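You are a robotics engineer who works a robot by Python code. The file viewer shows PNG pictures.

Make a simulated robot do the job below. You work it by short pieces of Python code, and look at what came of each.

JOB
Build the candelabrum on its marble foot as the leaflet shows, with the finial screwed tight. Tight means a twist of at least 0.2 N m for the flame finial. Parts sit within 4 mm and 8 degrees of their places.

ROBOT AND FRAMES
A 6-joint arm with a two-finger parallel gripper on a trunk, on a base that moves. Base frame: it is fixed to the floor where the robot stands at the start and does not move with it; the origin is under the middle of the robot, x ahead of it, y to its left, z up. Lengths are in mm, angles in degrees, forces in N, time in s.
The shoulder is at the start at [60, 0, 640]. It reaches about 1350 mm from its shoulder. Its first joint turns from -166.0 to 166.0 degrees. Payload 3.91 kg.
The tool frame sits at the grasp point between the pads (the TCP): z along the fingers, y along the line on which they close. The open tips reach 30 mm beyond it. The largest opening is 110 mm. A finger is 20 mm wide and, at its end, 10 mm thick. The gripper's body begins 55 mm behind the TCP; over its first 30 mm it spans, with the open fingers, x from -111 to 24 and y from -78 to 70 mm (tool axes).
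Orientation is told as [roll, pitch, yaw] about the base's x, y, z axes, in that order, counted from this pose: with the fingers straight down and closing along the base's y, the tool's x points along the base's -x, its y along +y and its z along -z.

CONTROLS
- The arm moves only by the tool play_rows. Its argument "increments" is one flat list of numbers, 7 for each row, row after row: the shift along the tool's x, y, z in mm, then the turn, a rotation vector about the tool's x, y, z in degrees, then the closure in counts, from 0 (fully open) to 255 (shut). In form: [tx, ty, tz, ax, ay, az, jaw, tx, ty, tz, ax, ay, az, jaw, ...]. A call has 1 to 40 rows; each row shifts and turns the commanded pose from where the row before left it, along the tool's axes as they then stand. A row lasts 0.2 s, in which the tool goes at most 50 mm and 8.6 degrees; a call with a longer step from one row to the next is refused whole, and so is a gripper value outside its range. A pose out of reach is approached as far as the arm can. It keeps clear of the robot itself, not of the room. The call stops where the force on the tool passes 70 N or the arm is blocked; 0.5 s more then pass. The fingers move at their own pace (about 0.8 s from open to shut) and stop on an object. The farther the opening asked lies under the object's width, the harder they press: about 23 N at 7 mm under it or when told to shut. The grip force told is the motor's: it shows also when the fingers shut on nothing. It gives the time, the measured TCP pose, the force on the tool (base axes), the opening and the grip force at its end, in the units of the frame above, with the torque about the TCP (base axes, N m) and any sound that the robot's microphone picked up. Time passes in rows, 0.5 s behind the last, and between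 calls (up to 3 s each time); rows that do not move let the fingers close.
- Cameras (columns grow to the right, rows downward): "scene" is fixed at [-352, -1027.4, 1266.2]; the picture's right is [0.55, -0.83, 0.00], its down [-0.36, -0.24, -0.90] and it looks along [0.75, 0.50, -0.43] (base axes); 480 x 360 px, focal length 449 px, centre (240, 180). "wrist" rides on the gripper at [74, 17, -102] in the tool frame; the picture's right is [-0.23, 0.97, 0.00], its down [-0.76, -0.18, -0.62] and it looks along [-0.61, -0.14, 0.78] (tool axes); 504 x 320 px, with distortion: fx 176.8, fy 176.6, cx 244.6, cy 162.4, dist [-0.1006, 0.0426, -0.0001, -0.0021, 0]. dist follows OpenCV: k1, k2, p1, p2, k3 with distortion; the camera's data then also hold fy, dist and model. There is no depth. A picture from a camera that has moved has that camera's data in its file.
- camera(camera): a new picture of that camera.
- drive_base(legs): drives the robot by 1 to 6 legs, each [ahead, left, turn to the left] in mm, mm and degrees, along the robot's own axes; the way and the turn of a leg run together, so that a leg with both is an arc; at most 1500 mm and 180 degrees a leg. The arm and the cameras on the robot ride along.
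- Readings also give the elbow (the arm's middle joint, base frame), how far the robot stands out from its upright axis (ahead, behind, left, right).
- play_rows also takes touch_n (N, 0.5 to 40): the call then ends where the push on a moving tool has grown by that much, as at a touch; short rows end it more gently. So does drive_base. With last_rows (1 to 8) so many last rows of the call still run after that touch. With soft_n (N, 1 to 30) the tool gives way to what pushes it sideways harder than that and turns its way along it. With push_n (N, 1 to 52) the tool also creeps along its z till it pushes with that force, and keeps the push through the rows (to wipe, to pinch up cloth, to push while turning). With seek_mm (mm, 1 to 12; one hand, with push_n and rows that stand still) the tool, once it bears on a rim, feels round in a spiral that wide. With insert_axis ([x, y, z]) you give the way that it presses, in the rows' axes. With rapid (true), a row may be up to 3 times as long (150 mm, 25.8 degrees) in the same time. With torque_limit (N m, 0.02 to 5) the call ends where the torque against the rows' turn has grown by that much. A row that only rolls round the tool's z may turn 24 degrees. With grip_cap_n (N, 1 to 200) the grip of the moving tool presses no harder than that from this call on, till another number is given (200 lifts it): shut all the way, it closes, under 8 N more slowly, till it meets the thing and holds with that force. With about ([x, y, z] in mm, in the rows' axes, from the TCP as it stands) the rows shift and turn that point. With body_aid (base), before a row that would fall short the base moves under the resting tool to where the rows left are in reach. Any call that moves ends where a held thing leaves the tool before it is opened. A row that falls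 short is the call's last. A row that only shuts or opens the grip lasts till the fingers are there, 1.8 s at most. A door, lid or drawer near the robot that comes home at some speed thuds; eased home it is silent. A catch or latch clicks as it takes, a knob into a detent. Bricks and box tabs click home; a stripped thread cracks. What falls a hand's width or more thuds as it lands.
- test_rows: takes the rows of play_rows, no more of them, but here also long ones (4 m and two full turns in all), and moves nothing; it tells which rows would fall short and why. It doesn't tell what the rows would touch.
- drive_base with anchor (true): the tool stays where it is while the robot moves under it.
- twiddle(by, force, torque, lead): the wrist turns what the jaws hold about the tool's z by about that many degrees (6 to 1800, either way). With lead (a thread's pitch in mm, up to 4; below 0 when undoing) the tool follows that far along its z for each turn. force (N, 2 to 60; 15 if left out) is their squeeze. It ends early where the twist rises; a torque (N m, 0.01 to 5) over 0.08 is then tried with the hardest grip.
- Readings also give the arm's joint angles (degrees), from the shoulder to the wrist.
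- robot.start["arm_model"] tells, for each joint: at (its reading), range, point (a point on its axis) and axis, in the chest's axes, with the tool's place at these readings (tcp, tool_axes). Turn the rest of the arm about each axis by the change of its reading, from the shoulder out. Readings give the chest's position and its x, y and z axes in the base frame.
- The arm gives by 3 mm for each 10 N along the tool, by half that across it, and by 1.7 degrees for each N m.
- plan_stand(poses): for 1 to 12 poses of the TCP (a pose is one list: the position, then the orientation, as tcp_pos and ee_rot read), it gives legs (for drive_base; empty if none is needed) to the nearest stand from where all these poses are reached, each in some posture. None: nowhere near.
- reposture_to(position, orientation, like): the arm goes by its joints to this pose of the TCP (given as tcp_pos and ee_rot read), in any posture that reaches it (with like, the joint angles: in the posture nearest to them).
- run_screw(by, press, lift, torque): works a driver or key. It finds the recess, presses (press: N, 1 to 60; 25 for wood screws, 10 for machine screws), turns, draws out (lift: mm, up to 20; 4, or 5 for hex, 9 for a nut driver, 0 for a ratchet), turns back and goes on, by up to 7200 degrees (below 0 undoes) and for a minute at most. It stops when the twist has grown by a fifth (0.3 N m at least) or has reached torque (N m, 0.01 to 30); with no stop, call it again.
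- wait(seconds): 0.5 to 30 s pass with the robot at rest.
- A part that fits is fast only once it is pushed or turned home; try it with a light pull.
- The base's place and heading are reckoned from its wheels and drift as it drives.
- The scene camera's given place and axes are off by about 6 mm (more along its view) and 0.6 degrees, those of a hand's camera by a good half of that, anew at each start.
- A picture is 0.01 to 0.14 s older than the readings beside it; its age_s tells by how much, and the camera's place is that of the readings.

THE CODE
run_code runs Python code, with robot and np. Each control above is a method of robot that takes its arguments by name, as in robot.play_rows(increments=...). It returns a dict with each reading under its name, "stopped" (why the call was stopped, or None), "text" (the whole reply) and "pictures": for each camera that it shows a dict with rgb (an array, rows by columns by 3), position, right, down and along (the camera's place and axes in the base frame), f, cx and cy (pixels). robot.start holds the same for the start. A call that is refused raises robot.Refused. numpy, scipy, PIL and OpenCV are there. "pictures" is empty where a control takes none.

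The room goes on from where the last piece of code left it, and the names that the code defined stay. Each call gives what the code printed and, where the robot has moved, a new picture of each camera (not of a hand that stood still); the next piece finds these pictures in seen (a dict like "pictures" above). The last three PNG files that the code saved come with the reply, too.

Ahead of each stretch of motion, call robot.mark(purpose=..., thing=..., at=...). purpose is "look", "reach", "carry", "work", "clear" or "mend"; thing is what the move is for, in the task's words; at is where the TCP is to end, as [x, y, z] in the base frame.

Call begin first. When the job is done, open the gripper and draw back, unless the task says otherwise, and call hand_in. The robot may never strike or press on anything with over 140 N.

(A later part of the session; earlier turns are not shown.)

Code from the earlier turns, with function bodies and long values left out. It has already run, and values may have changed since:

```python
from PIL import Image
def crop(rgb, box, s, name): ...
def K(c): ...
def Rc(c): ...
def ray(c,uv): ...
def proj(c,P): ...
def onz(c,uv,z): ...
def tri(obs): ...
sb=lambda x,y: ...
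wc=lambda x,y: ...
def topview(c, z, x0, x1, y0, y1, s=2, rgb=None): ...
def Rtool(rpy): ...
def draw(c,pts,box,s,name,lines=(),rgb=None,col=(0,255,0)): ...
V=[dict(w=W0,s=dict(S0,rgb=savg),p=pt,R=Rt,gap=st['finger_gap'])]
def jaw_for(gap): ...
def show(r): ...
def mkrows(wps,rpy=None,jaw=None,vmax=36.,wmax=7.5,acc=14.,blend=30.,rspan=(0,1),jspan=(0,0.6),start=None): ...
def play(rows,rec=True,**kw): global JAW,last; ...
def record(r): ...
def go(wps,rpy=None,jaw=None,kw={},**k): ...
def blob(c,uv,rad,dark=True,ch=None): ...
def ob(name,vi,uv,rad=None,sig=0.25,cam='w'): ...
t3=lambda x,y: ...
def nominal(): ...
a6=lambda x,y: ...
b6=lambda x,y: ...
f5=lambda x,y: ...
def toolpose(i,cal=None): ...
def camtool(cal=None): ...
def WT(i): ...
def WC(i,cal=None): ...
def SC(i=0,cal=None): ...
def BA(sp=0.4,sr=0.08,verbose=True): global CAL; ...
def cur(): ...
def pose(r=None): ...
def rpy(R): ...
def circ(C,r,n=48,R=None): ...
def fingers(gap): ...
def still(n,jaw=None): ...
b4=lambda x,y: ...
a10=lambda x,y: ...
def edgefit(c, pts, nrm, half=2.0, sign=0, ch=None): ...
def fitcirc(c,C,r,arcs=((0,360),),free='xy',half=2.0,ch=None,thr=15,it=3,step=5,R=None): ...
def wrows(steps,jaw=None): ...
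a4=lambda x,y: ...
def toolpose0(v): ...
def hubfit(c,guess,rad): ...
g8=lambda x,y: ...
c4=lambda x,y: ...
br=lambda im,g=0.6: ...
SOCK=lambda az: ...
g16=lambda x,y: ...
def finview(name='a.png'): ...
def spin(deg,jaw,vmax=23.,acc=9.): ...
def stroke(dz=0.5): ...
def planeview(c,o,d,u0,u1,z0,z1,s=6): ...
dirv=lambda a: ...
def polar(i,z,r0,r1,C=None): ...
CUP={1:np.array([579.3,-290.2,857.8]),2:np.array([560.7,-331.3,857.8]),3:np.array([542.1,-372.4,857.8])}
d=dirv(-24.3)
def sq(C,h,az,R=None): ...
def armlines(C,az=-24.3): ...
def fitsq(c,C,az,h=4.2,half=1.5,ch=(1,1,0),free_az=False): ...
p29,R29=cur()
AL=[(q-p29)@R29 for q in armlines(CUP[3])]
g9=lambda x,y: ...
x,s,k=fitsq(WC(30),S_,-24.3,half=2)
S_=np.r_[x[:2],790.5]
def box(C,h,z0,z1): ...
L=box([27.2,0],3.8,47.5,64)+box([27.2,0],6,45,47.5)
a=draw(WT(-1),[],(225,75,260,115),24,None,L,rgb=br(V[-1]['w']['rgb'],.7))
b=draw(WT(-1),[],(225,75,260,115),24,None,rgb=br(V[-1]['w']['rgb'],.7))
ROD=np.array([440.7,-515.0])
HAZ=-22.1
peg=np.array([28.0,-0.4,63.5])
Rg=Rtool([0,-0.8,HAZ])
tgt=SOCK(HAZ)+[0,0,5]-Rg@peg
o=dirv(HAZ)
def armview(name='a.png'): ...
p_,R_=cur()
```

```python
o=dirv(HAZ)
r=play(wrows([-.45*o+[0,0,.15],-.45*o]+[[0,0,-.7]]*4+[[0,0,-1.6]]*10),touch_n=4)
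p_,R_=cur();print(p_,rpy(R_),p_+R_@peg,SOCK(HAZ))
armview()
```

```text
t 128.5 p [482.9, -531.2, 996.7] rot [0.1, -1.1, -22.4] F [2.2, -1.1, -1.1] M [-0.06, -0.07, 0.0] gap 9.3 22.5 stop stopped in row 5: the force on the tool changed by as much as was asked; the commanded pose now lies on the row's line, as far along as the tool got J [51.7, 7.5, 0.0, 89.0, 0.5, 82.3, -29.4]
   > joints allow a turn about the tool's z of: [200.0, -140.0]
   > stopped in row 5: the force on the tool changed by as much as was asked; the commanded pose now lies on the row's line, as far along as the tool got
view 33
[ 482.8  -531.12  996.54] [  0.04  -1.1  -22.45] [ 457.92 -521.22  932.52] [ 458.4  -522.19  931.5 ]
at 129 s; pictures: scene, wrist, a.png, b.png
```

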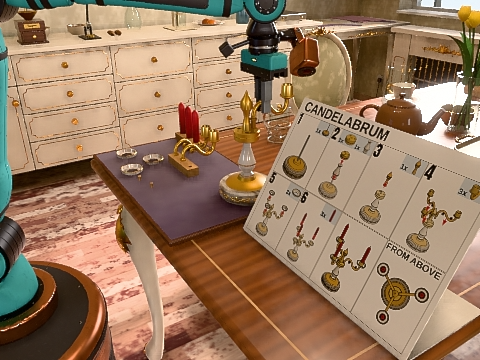

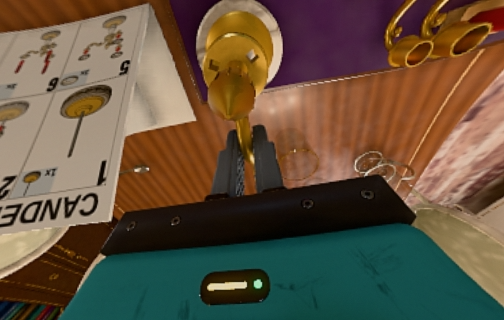

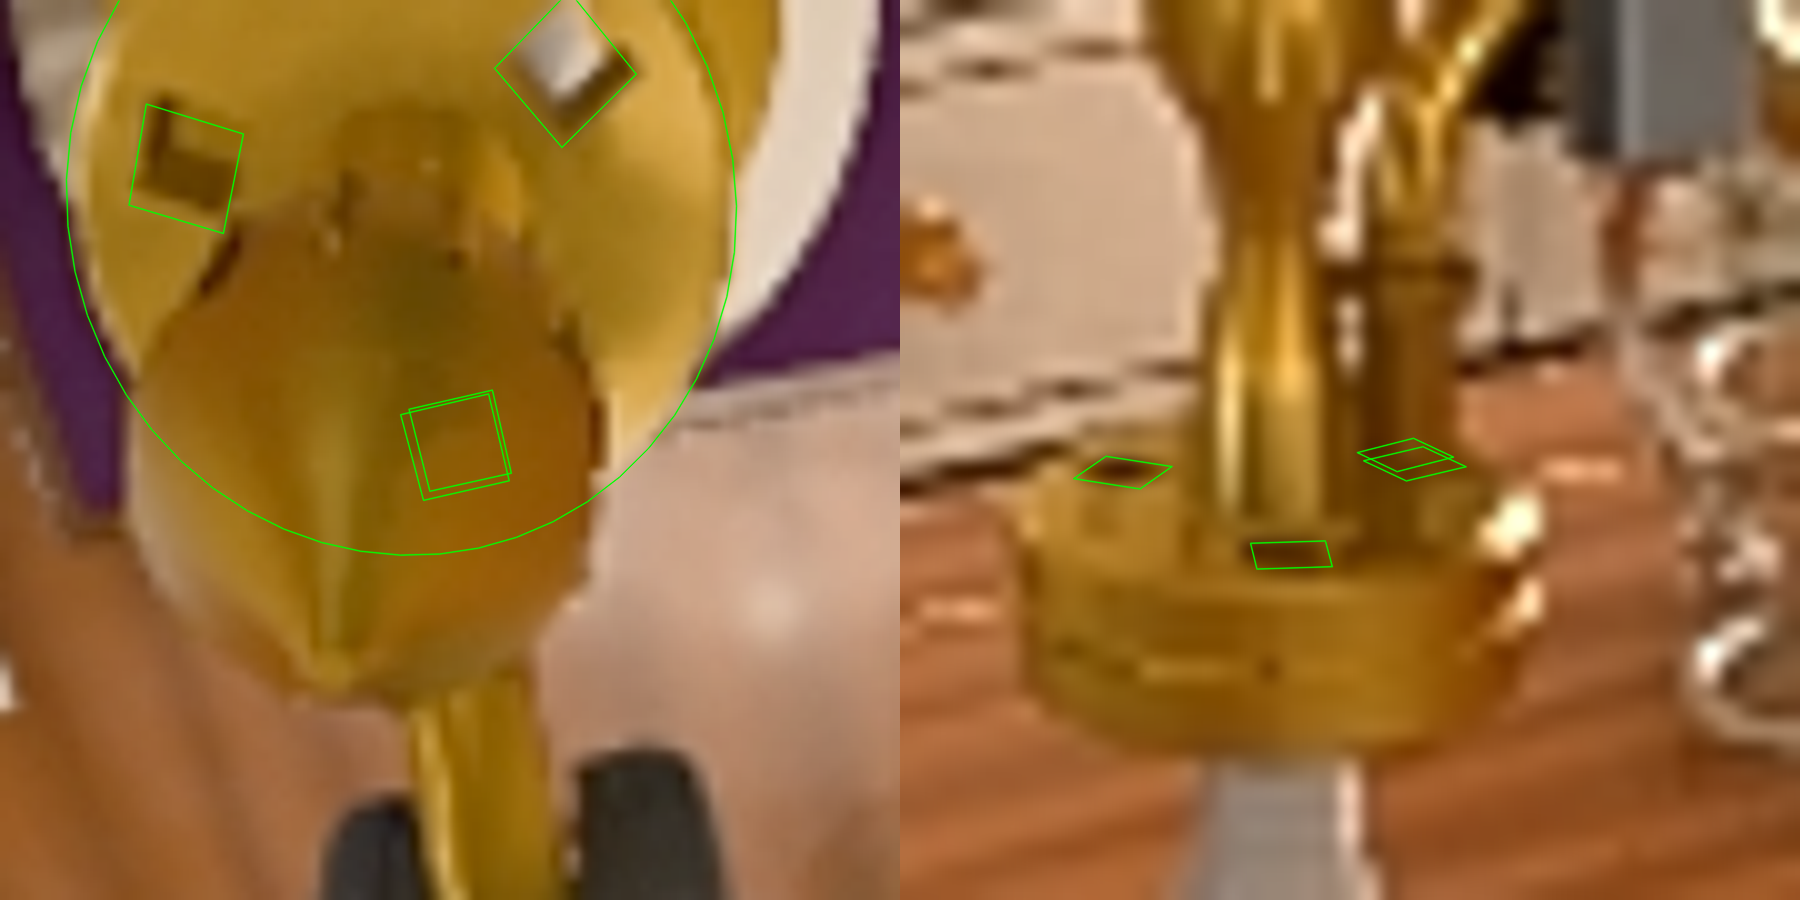

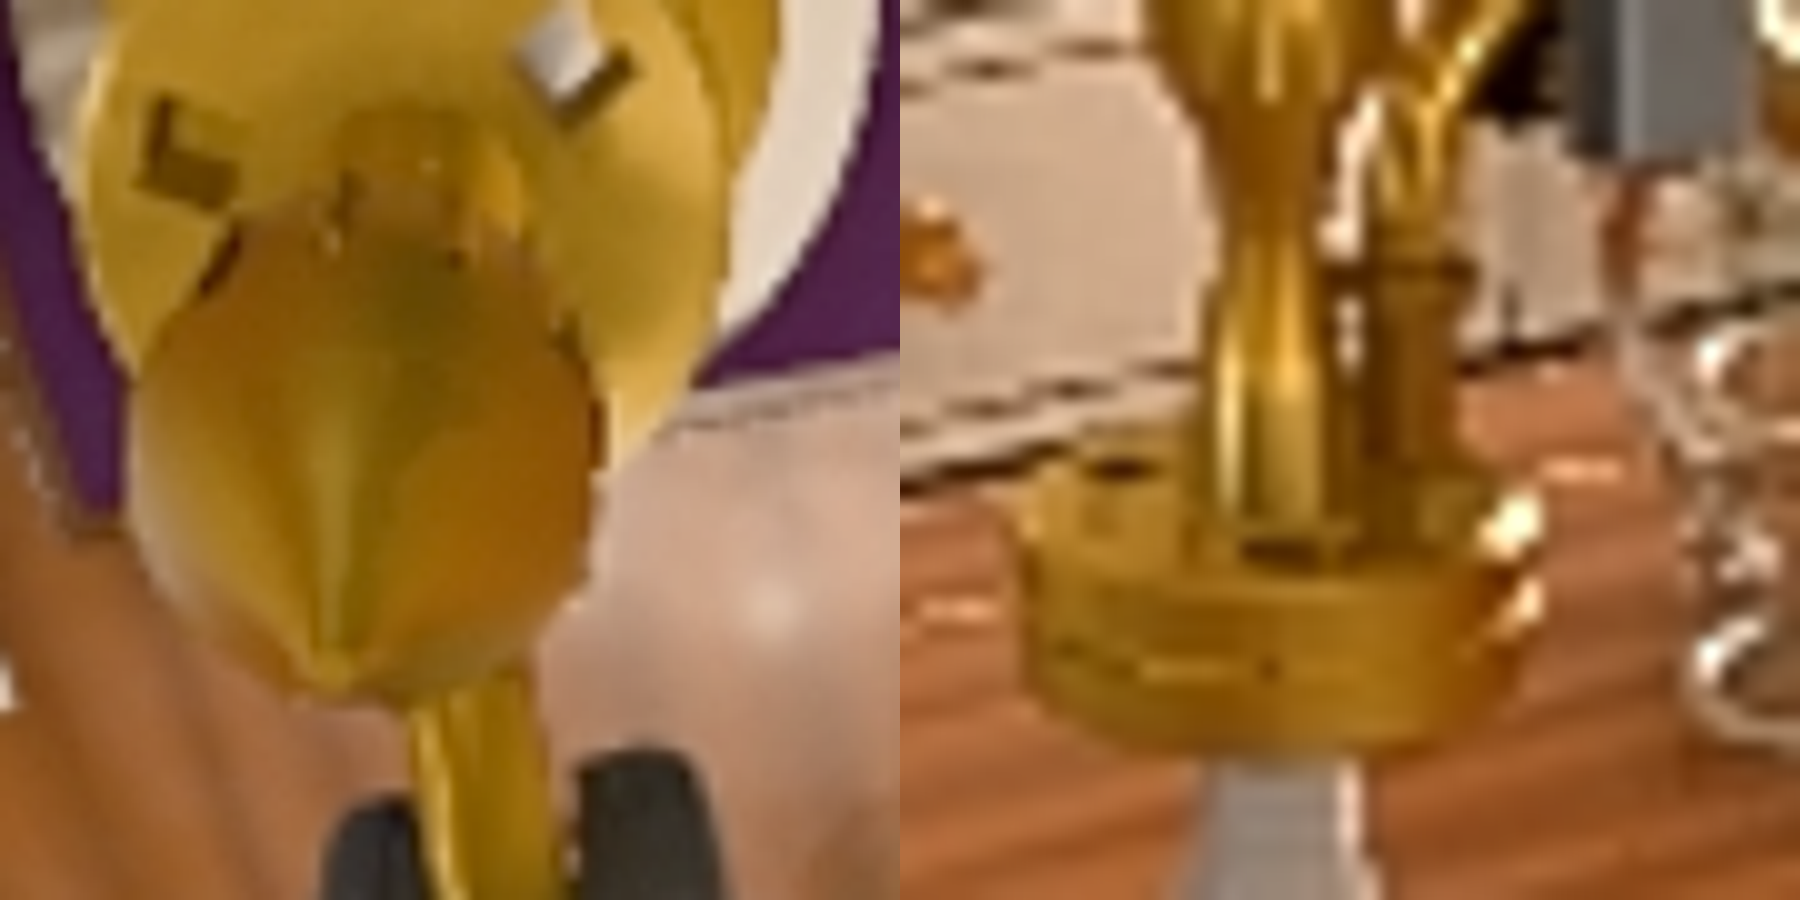

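```python
for i in range(2):
    rr=robot.wait(seconds=0.5); show(rr)
Image.fromarray(np.hstack([draw(WT(i),[],(222,105,270,175),12,None,rgb=br(V[i]['w']['rgb'],.8)) for i in (30,31,33)])).save('a.png')
Image.fromarray(np.hstack([draw(SC(i),[],(235,75,305,145),12,None,[q@toolpose(i)[1].T+toolpose(i)[0] for q in AL]) for i in (31,33)])).save('b.png')
```

```text
t 129.0 p [482.6, -531.1, 997.0] rot [0.1, -1.2, -22.4] F [2.5, -0.6, -1.2] M [-0.03, -0.11, 0.0] gap 9.3 23.3 stop None J [51.7, 7.5, 0.0, 89.1, 0.7, 82.3, -29.4]
   > mean force: [2.08, -1.24, -0.82]
t 129.6 p [482.6, -531.1, 997.0] rot [0.1, -1.2, -22.4] F [2.7, -1.7, -0.6] M [-0.06, -0.09, -0.03] gap 9.3 22.8 stop None J [51.7, 7.4, 0.0, 89.1, 0.7, 82.3, -29.4]
   > mean force: [2.94, -1.04, -0.65]
at 130 s; pictures: scene, wrist, a.png, b.png
```

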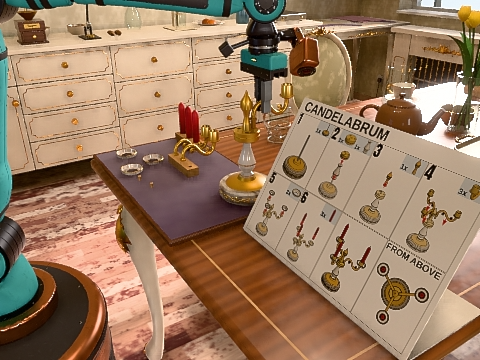

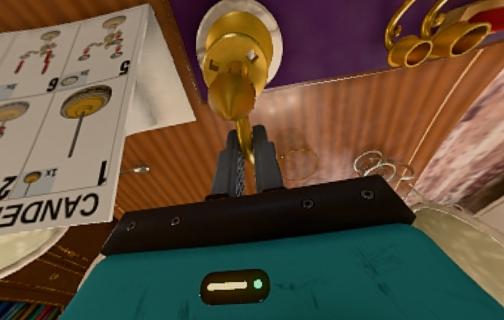

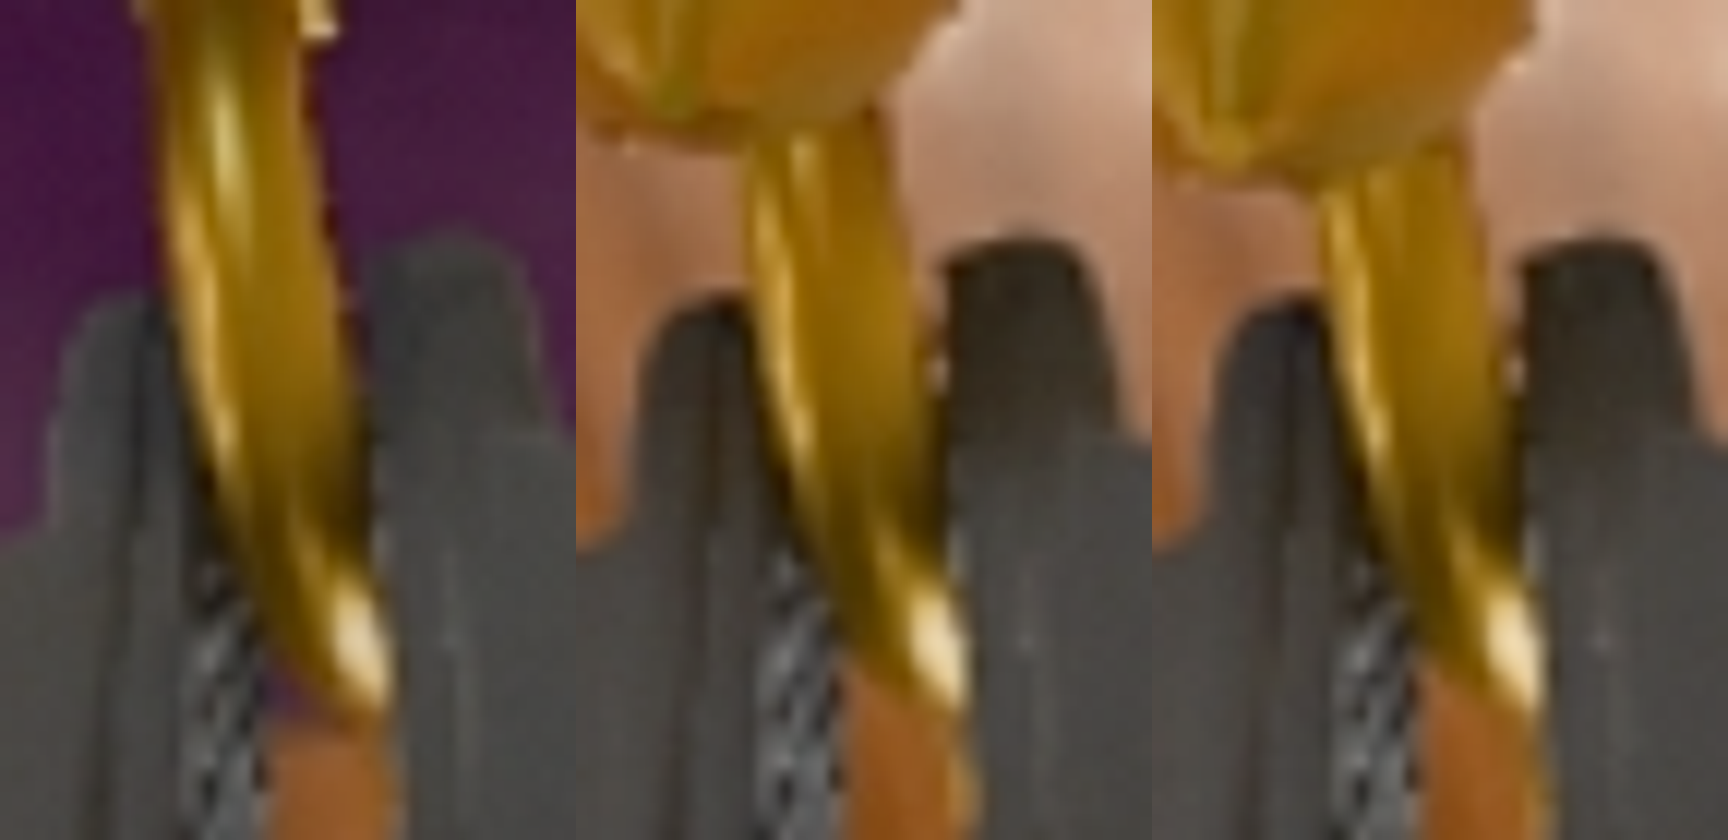

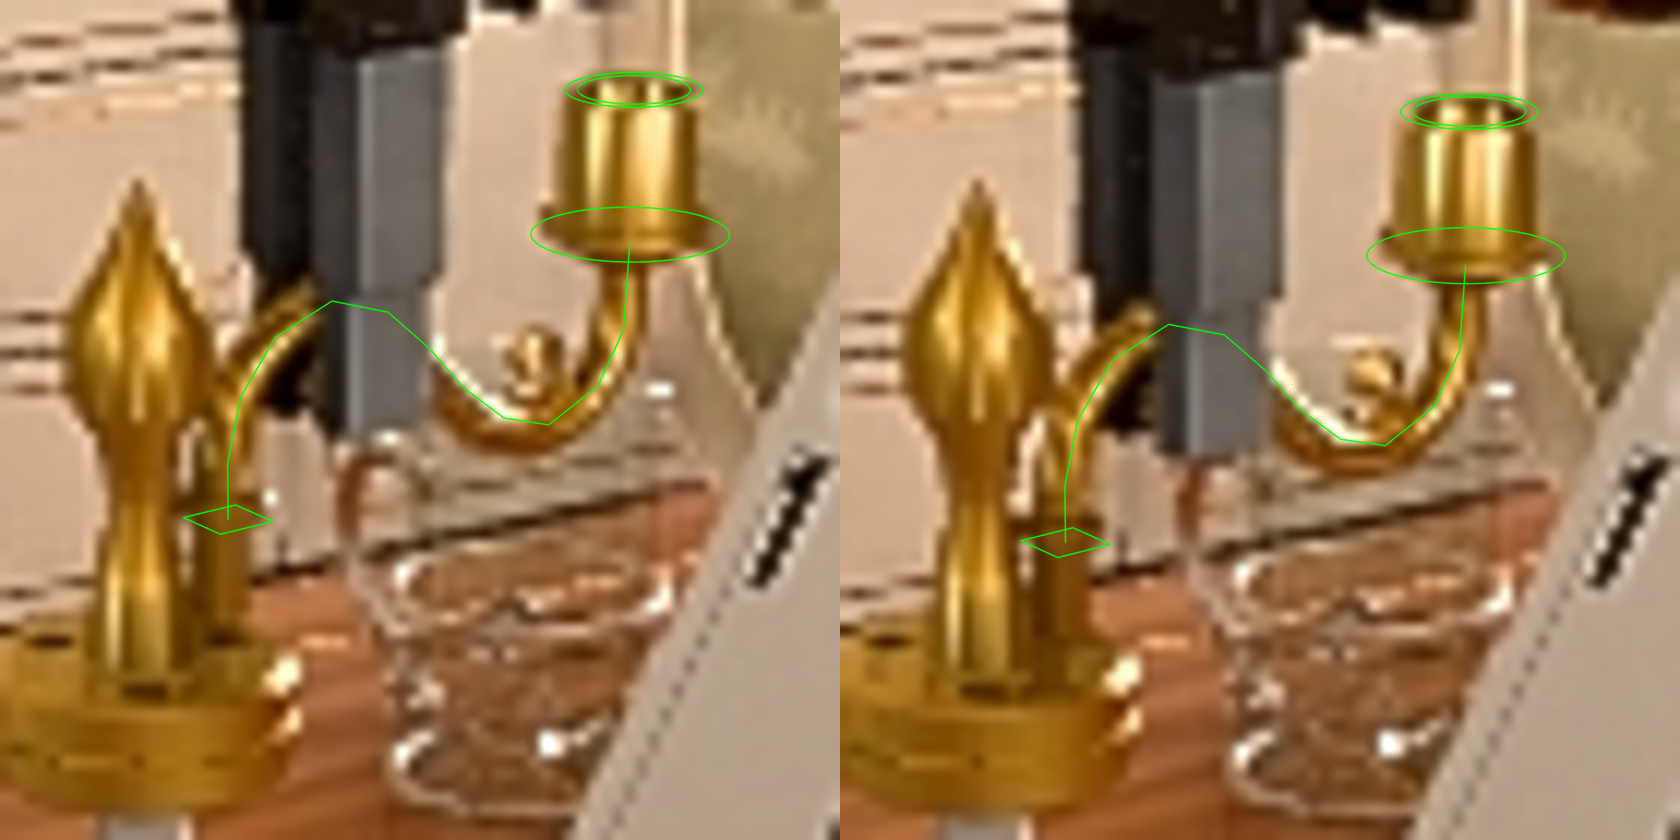

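```python
r=play(wrows([.4*o+[0,0,-.2]]+[[0,0,-.6]]*5+[[0,0,-1.5]]*11),touch_n=7)
p_,R_=cur();print(p_,rpy(R_),p_+R_@peg,SOCK(HAZ))
armview()
```

```text
t 133.2 p [484.2, -531.1, 978.4] rot [-0.1, -0.9, -22.4] F [0.1, -2.9, 2.4] M [-0.08, 0.02, 0.03] gap 9.3 23.4 stop None J [51.6, 7.7, 0.0, 90.8, 0.4, 80.5, -29.3]
   > joints allow a turn about the tool's z of: [200.0, -140.0]
view 34
[ 483.15 -531.23  978.64] [ -0.11  -0.91 -22.45] [ 458.  -521.4  914.7] [ 458.4  -522.19  931.5 ]
at 133 s; pictures: scene, wrist, a.png, b.png
```

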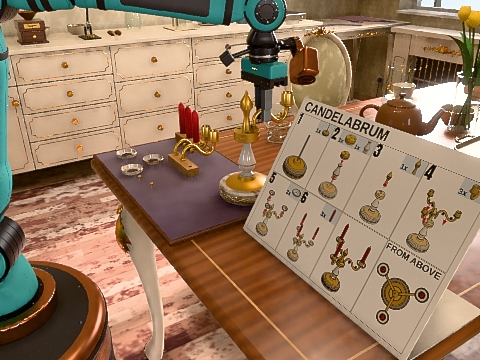

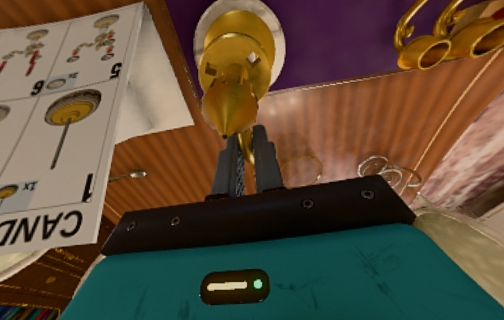

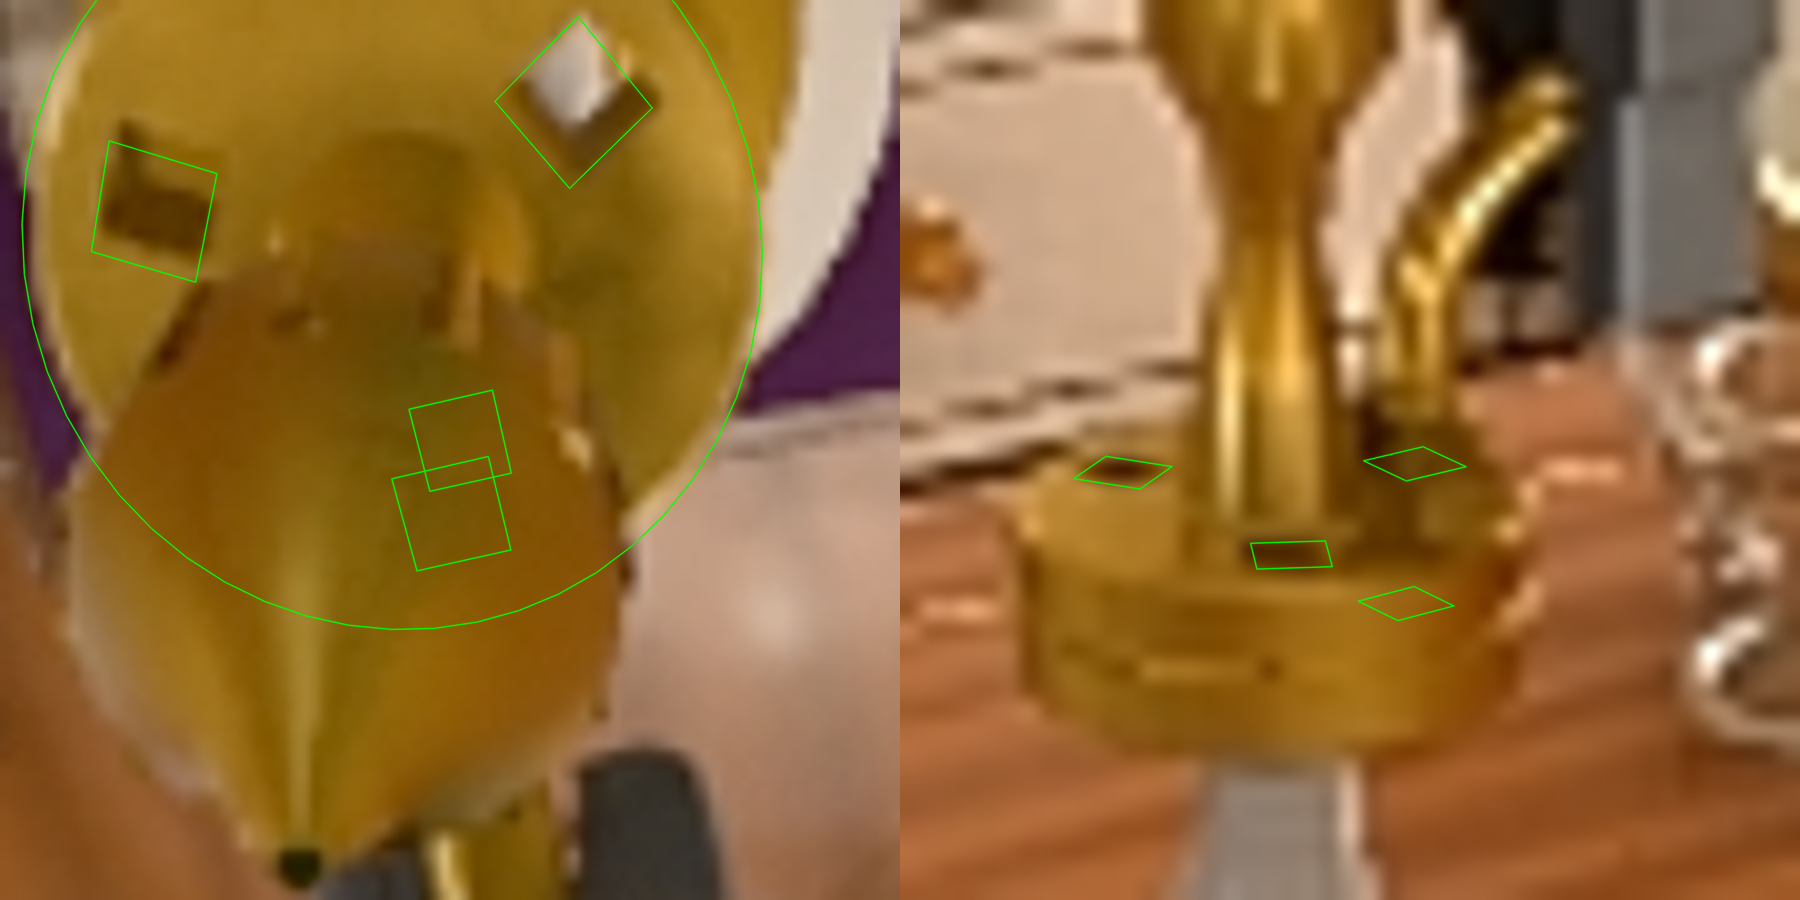

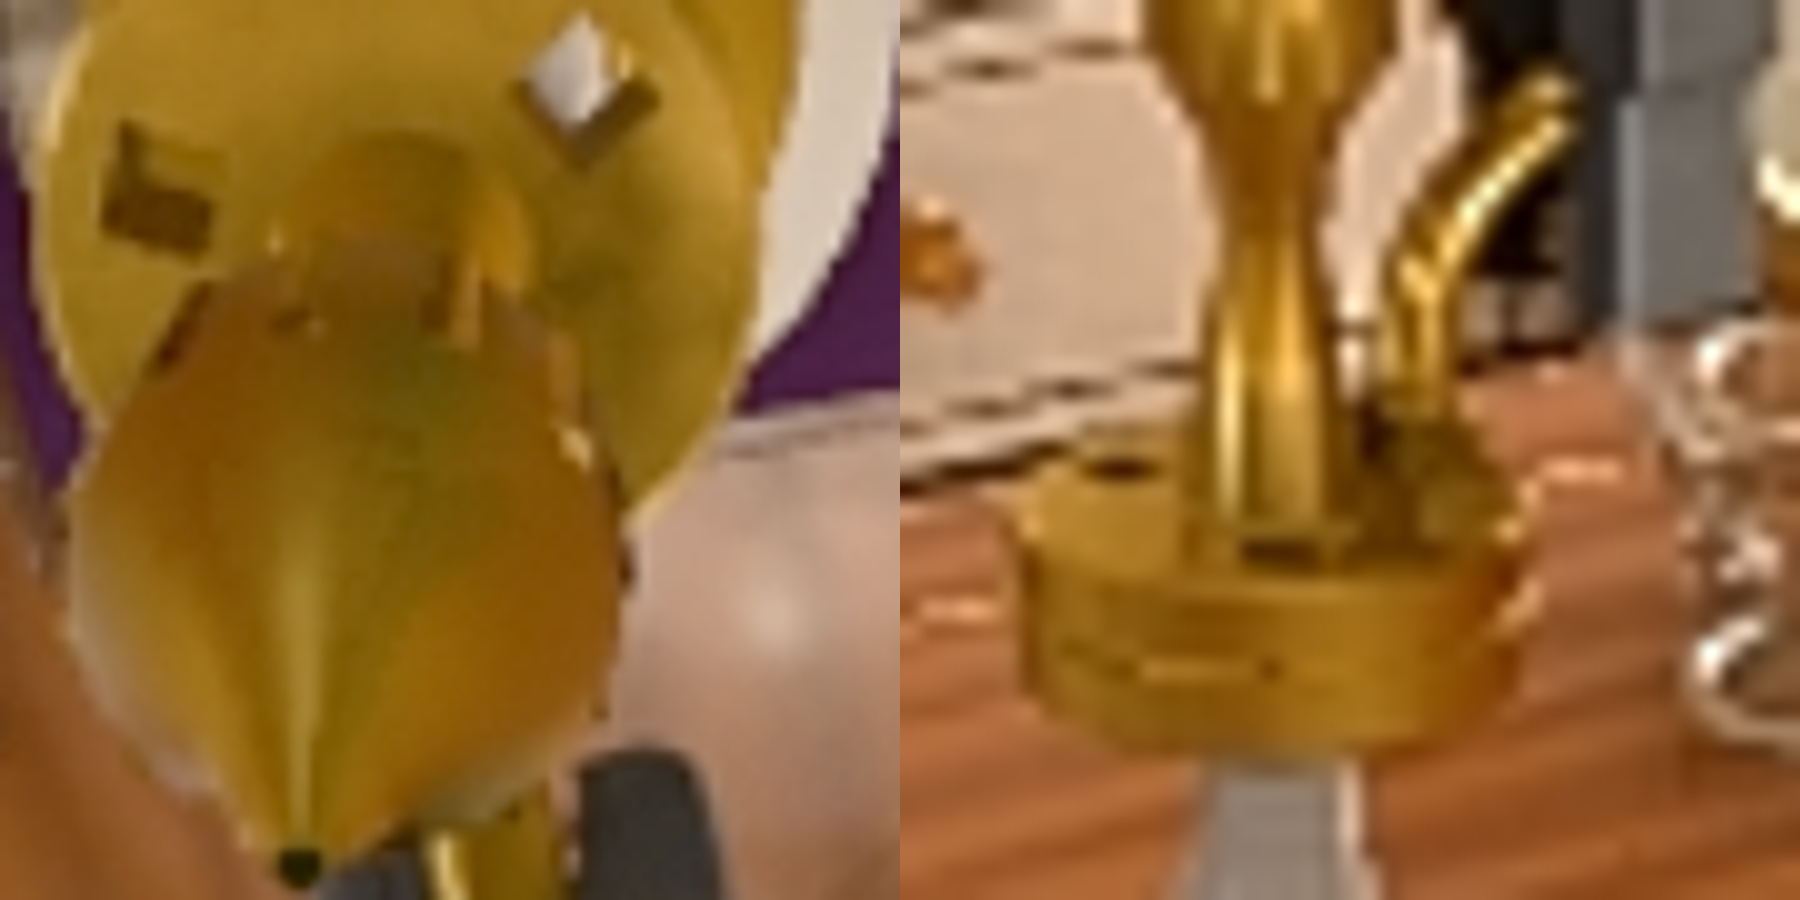

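```python
robot.mark(purpose='work',thing='press the first arm home',at=[483.5,-531.5,978])
r=play(wrows([[0,-.35,-.5]]+[[0,0,-.6]]*5),touch_n=7)
p_,R_=cur();print(p_,rpy(R_),p_+R_@peg,SOCK(HAZ))
REF1=len(V)-1
Image.fromarray(np.hstack([draw(WT(i),[],(185,20,295,150),8,None,rgb=br(V[i]['w']['rgb'],.8)) for i in (-2,-1)])).save('a.png')
```

```text
t 134.9 p [484.5, -532.2, 979.0] rot [0.0, -0.8, -22.4] F [0.4, 0.2, -1.7] M [0.01, 0.05, 0.0] gap 9.3 23.1 stop stopped in row 6: the force on the tool changed by as much as was asked; the commanded pose now lies on the row's line, as far along as the tool got J [51.7, 7.8, 0.0, 90.6, 0.5, 80.7, -29.3]
   > joints allow a turn about the tool's z of: [200.0, -140.0]
   > stopped in row 6: the force on the tool changed by as much as was asked; the commanded pose now lies on the row's line, as far along as the tool got
view 35
[ 483.53 -532.72  979.33] [ -0.02  -0.83 -22.42] [ 458.34 -522.78  915.43] [ 458.4  -522.19  931.5 ]
at 135 s; pictures: scene, wrist, a.png
```

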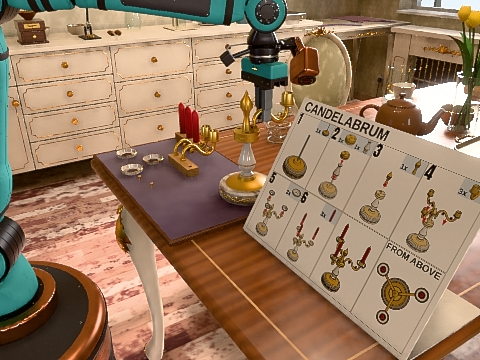

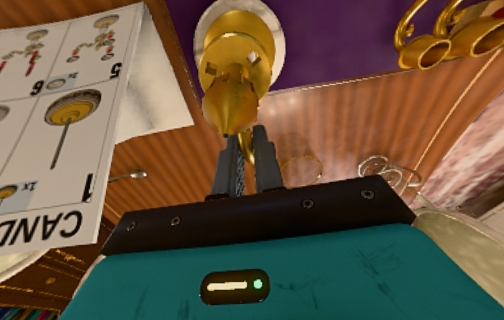

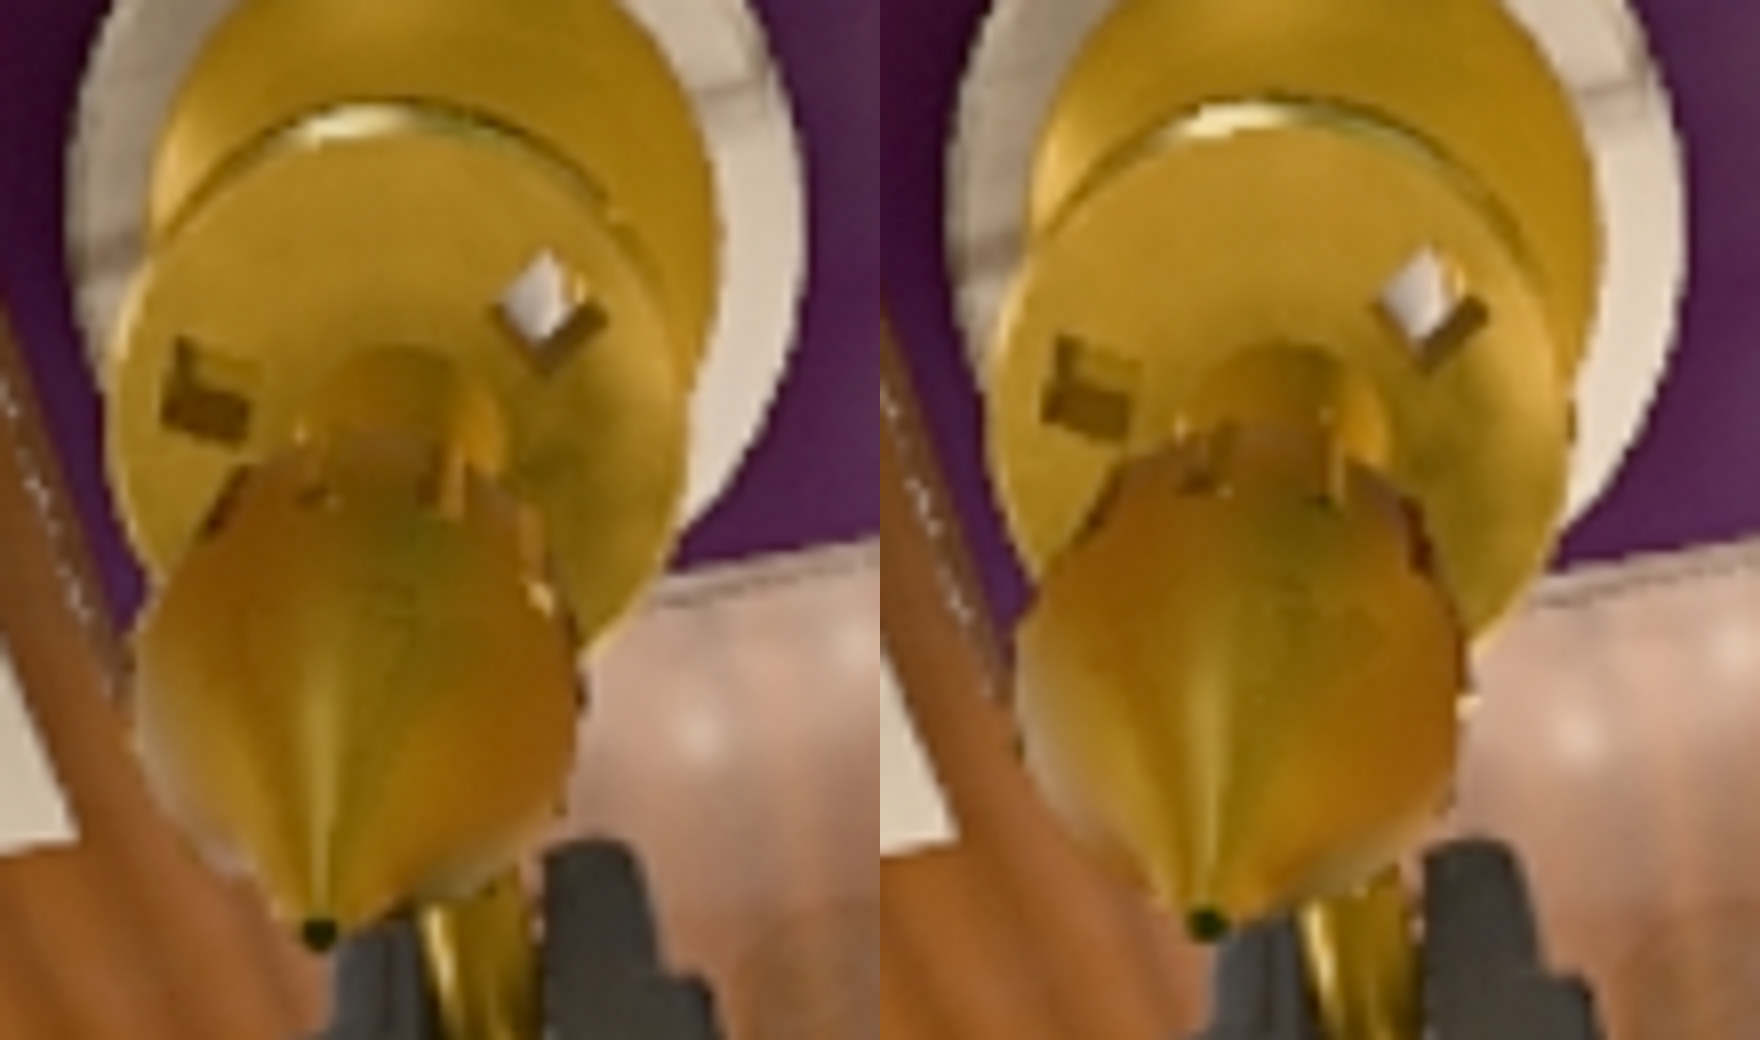

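```python
G=CUP[2]-68*d
robot.mark(purpose='clear',thing='first arm',at=[484,-532,1020])
st_=cur()
play(still(1,jaw_for(34)),rec=False)
robot.mark(purpose='reach',thing='second arm',at=[G[0],G[1],838])
r=go([[st_[0][0],st_[0][1],1038],[G[0],G[1],1010],[G[0],G[1],880]],[0,0,-24.3],rspan=(0.1,0.8),blend=[22,70],start=st_)
p_,R_=cur();print(p_,rpy(R_))
L=armlines(CUP[2])+armlines(CUP[1])+[sq(S_,4,-24.3)]
draw(WC(-1),[],(160,50,360,200),8,'a.png',L)
C1=np.r_[ROD,999]+114.6*dirv(HAZ)
draw(SC(-1),[],(225,75,305,155),12,'b.png',armlines(C1,HAZ));
```

```text
t 135.6 p [483.1, -533.2, 979.0] rot [0.0, -0.8, -21.9] F [-0.4, 0.7, 0.1] M [-0.01, 0.04, 0.01] gap 34.5 0.0 stop None J [51.7, 7.8, 0.0, 90.6, 0.5, 80.8, -29.9]
   > mean force: [0.25, -0.15, -0.6]
   > joints allow a turn about the tool's z of: [200.0, -140.0]
14 rows
t 138.9 p [498.8, -304.0, 879.4] rot [-0.4, -0.1, -23.9] F [-0.5, -0.3, 0.4] M [0.03, 0.01, 0.02] gap 34.5 0.1 stop None J [34.6, -4.3, 0.0, 114.9, -0.3, 69.2, -10.6]
   > joints allow a turn about the tool's z of: [180.0, -160.0]
view 36
[ 498.34 -303.03  878.89] [ -0.37  -0.08 -23.97]
at 139 s; pictures: scene, wrist, a.png, b.png
```

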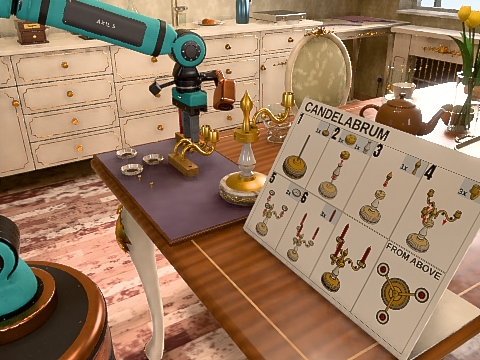

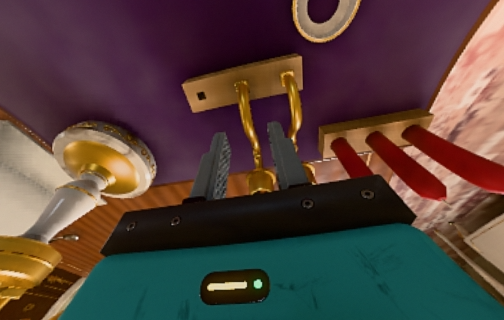

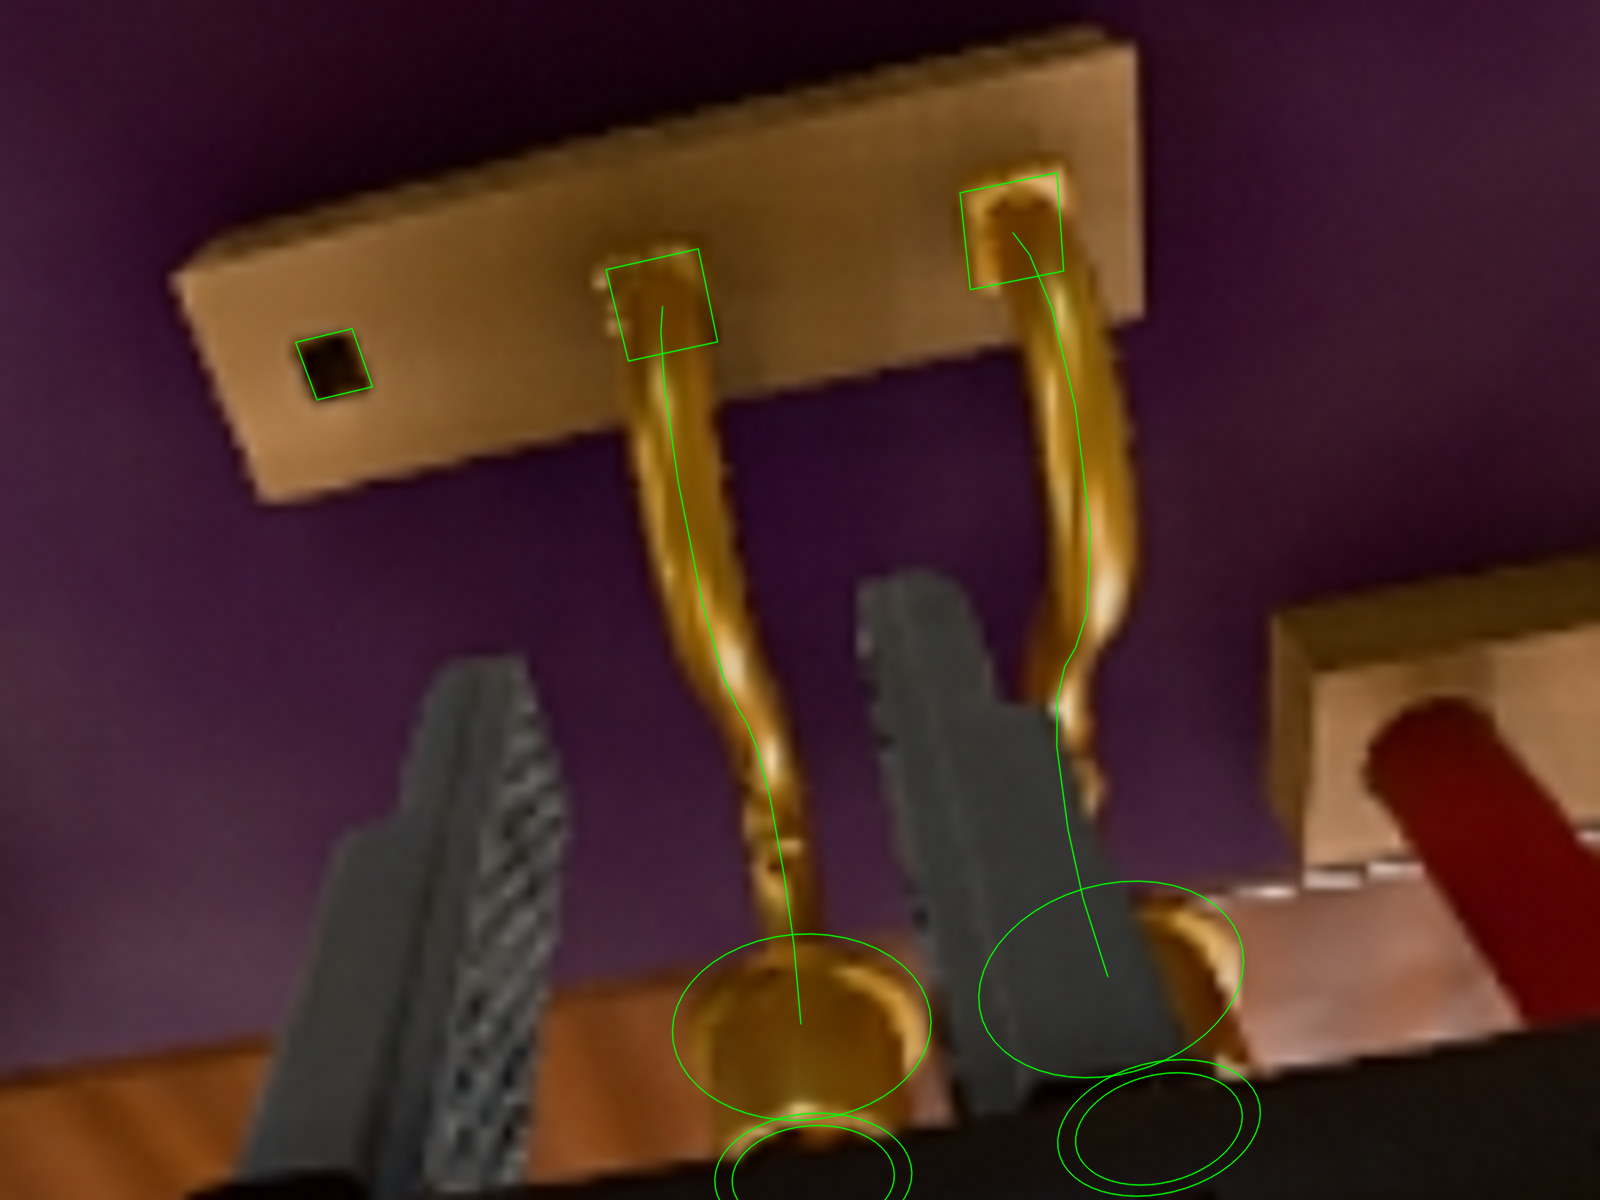

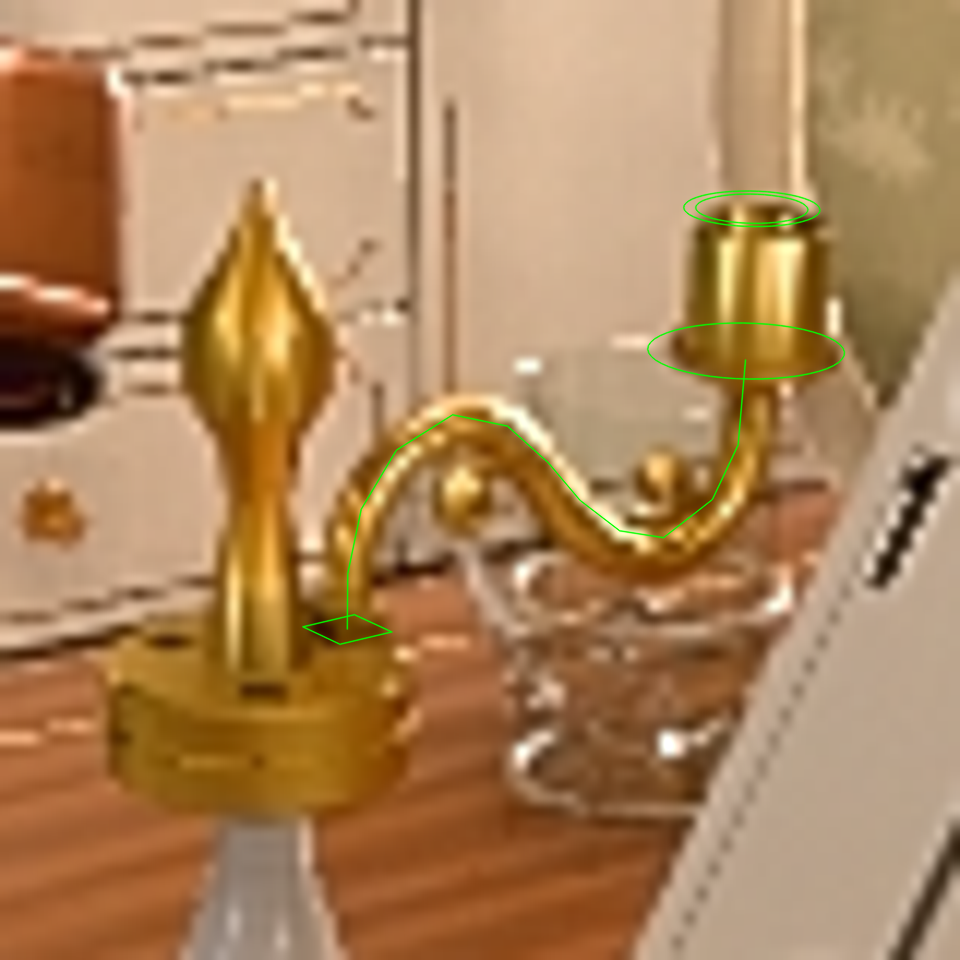

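```python
rows=mkrows([[G[0]-.2,G[1]+.1,838]],[-.15,0,-24.2],vmax=16,acc=8)+still(1)+still(1,255)
r=play(rows)
pg,Rg_=cur();print(pg,rpy(Rg_))
robot.mark(purpose='carry',thing='second arm into the hub',at=[404,-544,979])
r=play(wrows([[0,0,x] for x in (2,4,6,8,10,12,10,5)]))
p_,R_=cur();print(p_,rpy(R_))
S2=S_+45*dirv(65.7)
x,s,k=fitsq(WC(-1),S2,-24.3,half=2);print(x,s,k,S2); S2=np.r_[x[:2],790.5]
print('socket top in tool (as at grasp)',R_.T@(S2+[0,0,57]-p_), Rg_.T@(S2-pg))
L=box([27.2,0],3.8,47.5,64)+box([27.2,0],6,45,47.5)
Image.fromarray(np.hstack([draw(WT(i),[],(225,75,260,115),24,None,L,rgb=br(V[i]['w']['rgb'],.7)) for i in (30,-1)])).save('a.png')
```

```text
t 141.0 p [499.5, -302.5, 838.4] rot [0.1, -0.1, -24.3] F [0.5, 0.1, 0.4] M [-0.01, 0.0, 0.02] gap 9.5 22.5 stop None J [34.7, -3.0, 0.0, 118.0, 0.1, 64.9, -10.4]
   > mean force: [-0.27, 0.01, 0.22]
   > joints allow a turn about the tool's z of: [180.0, -160.0]
view 37
[ 498.73 -302.51  837.92] [  0.08  -0.07 -24.37]
t 143.1 p [498.7, -301.8, 894.8] rot [0.1, -0.1, -24.4] F [1.1, -0.2, -1.8] M [0.02, 0.05, -0.01] gap 9.5 23.2 stop None J [34.7, -4.7, 0.0, 113.5, 0.1, 71.1, -10.4]
   > joints allow a turn about the tool's z of: [180.0, -160.0]
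view 38
[ 497.86 -301.81  894.9 ] [  0.1   -0.05 -24.41]
[ 472.98 -290.52  -24.3     3.94] 0.23 28 [ 472.65 -291.2   790.5 ]
socket top in tool (as at grasp) [27.37 -0.08 47.38] [28.47  0.23 47.38]
at 143 s; pictures: scene, wrist, a.png
```

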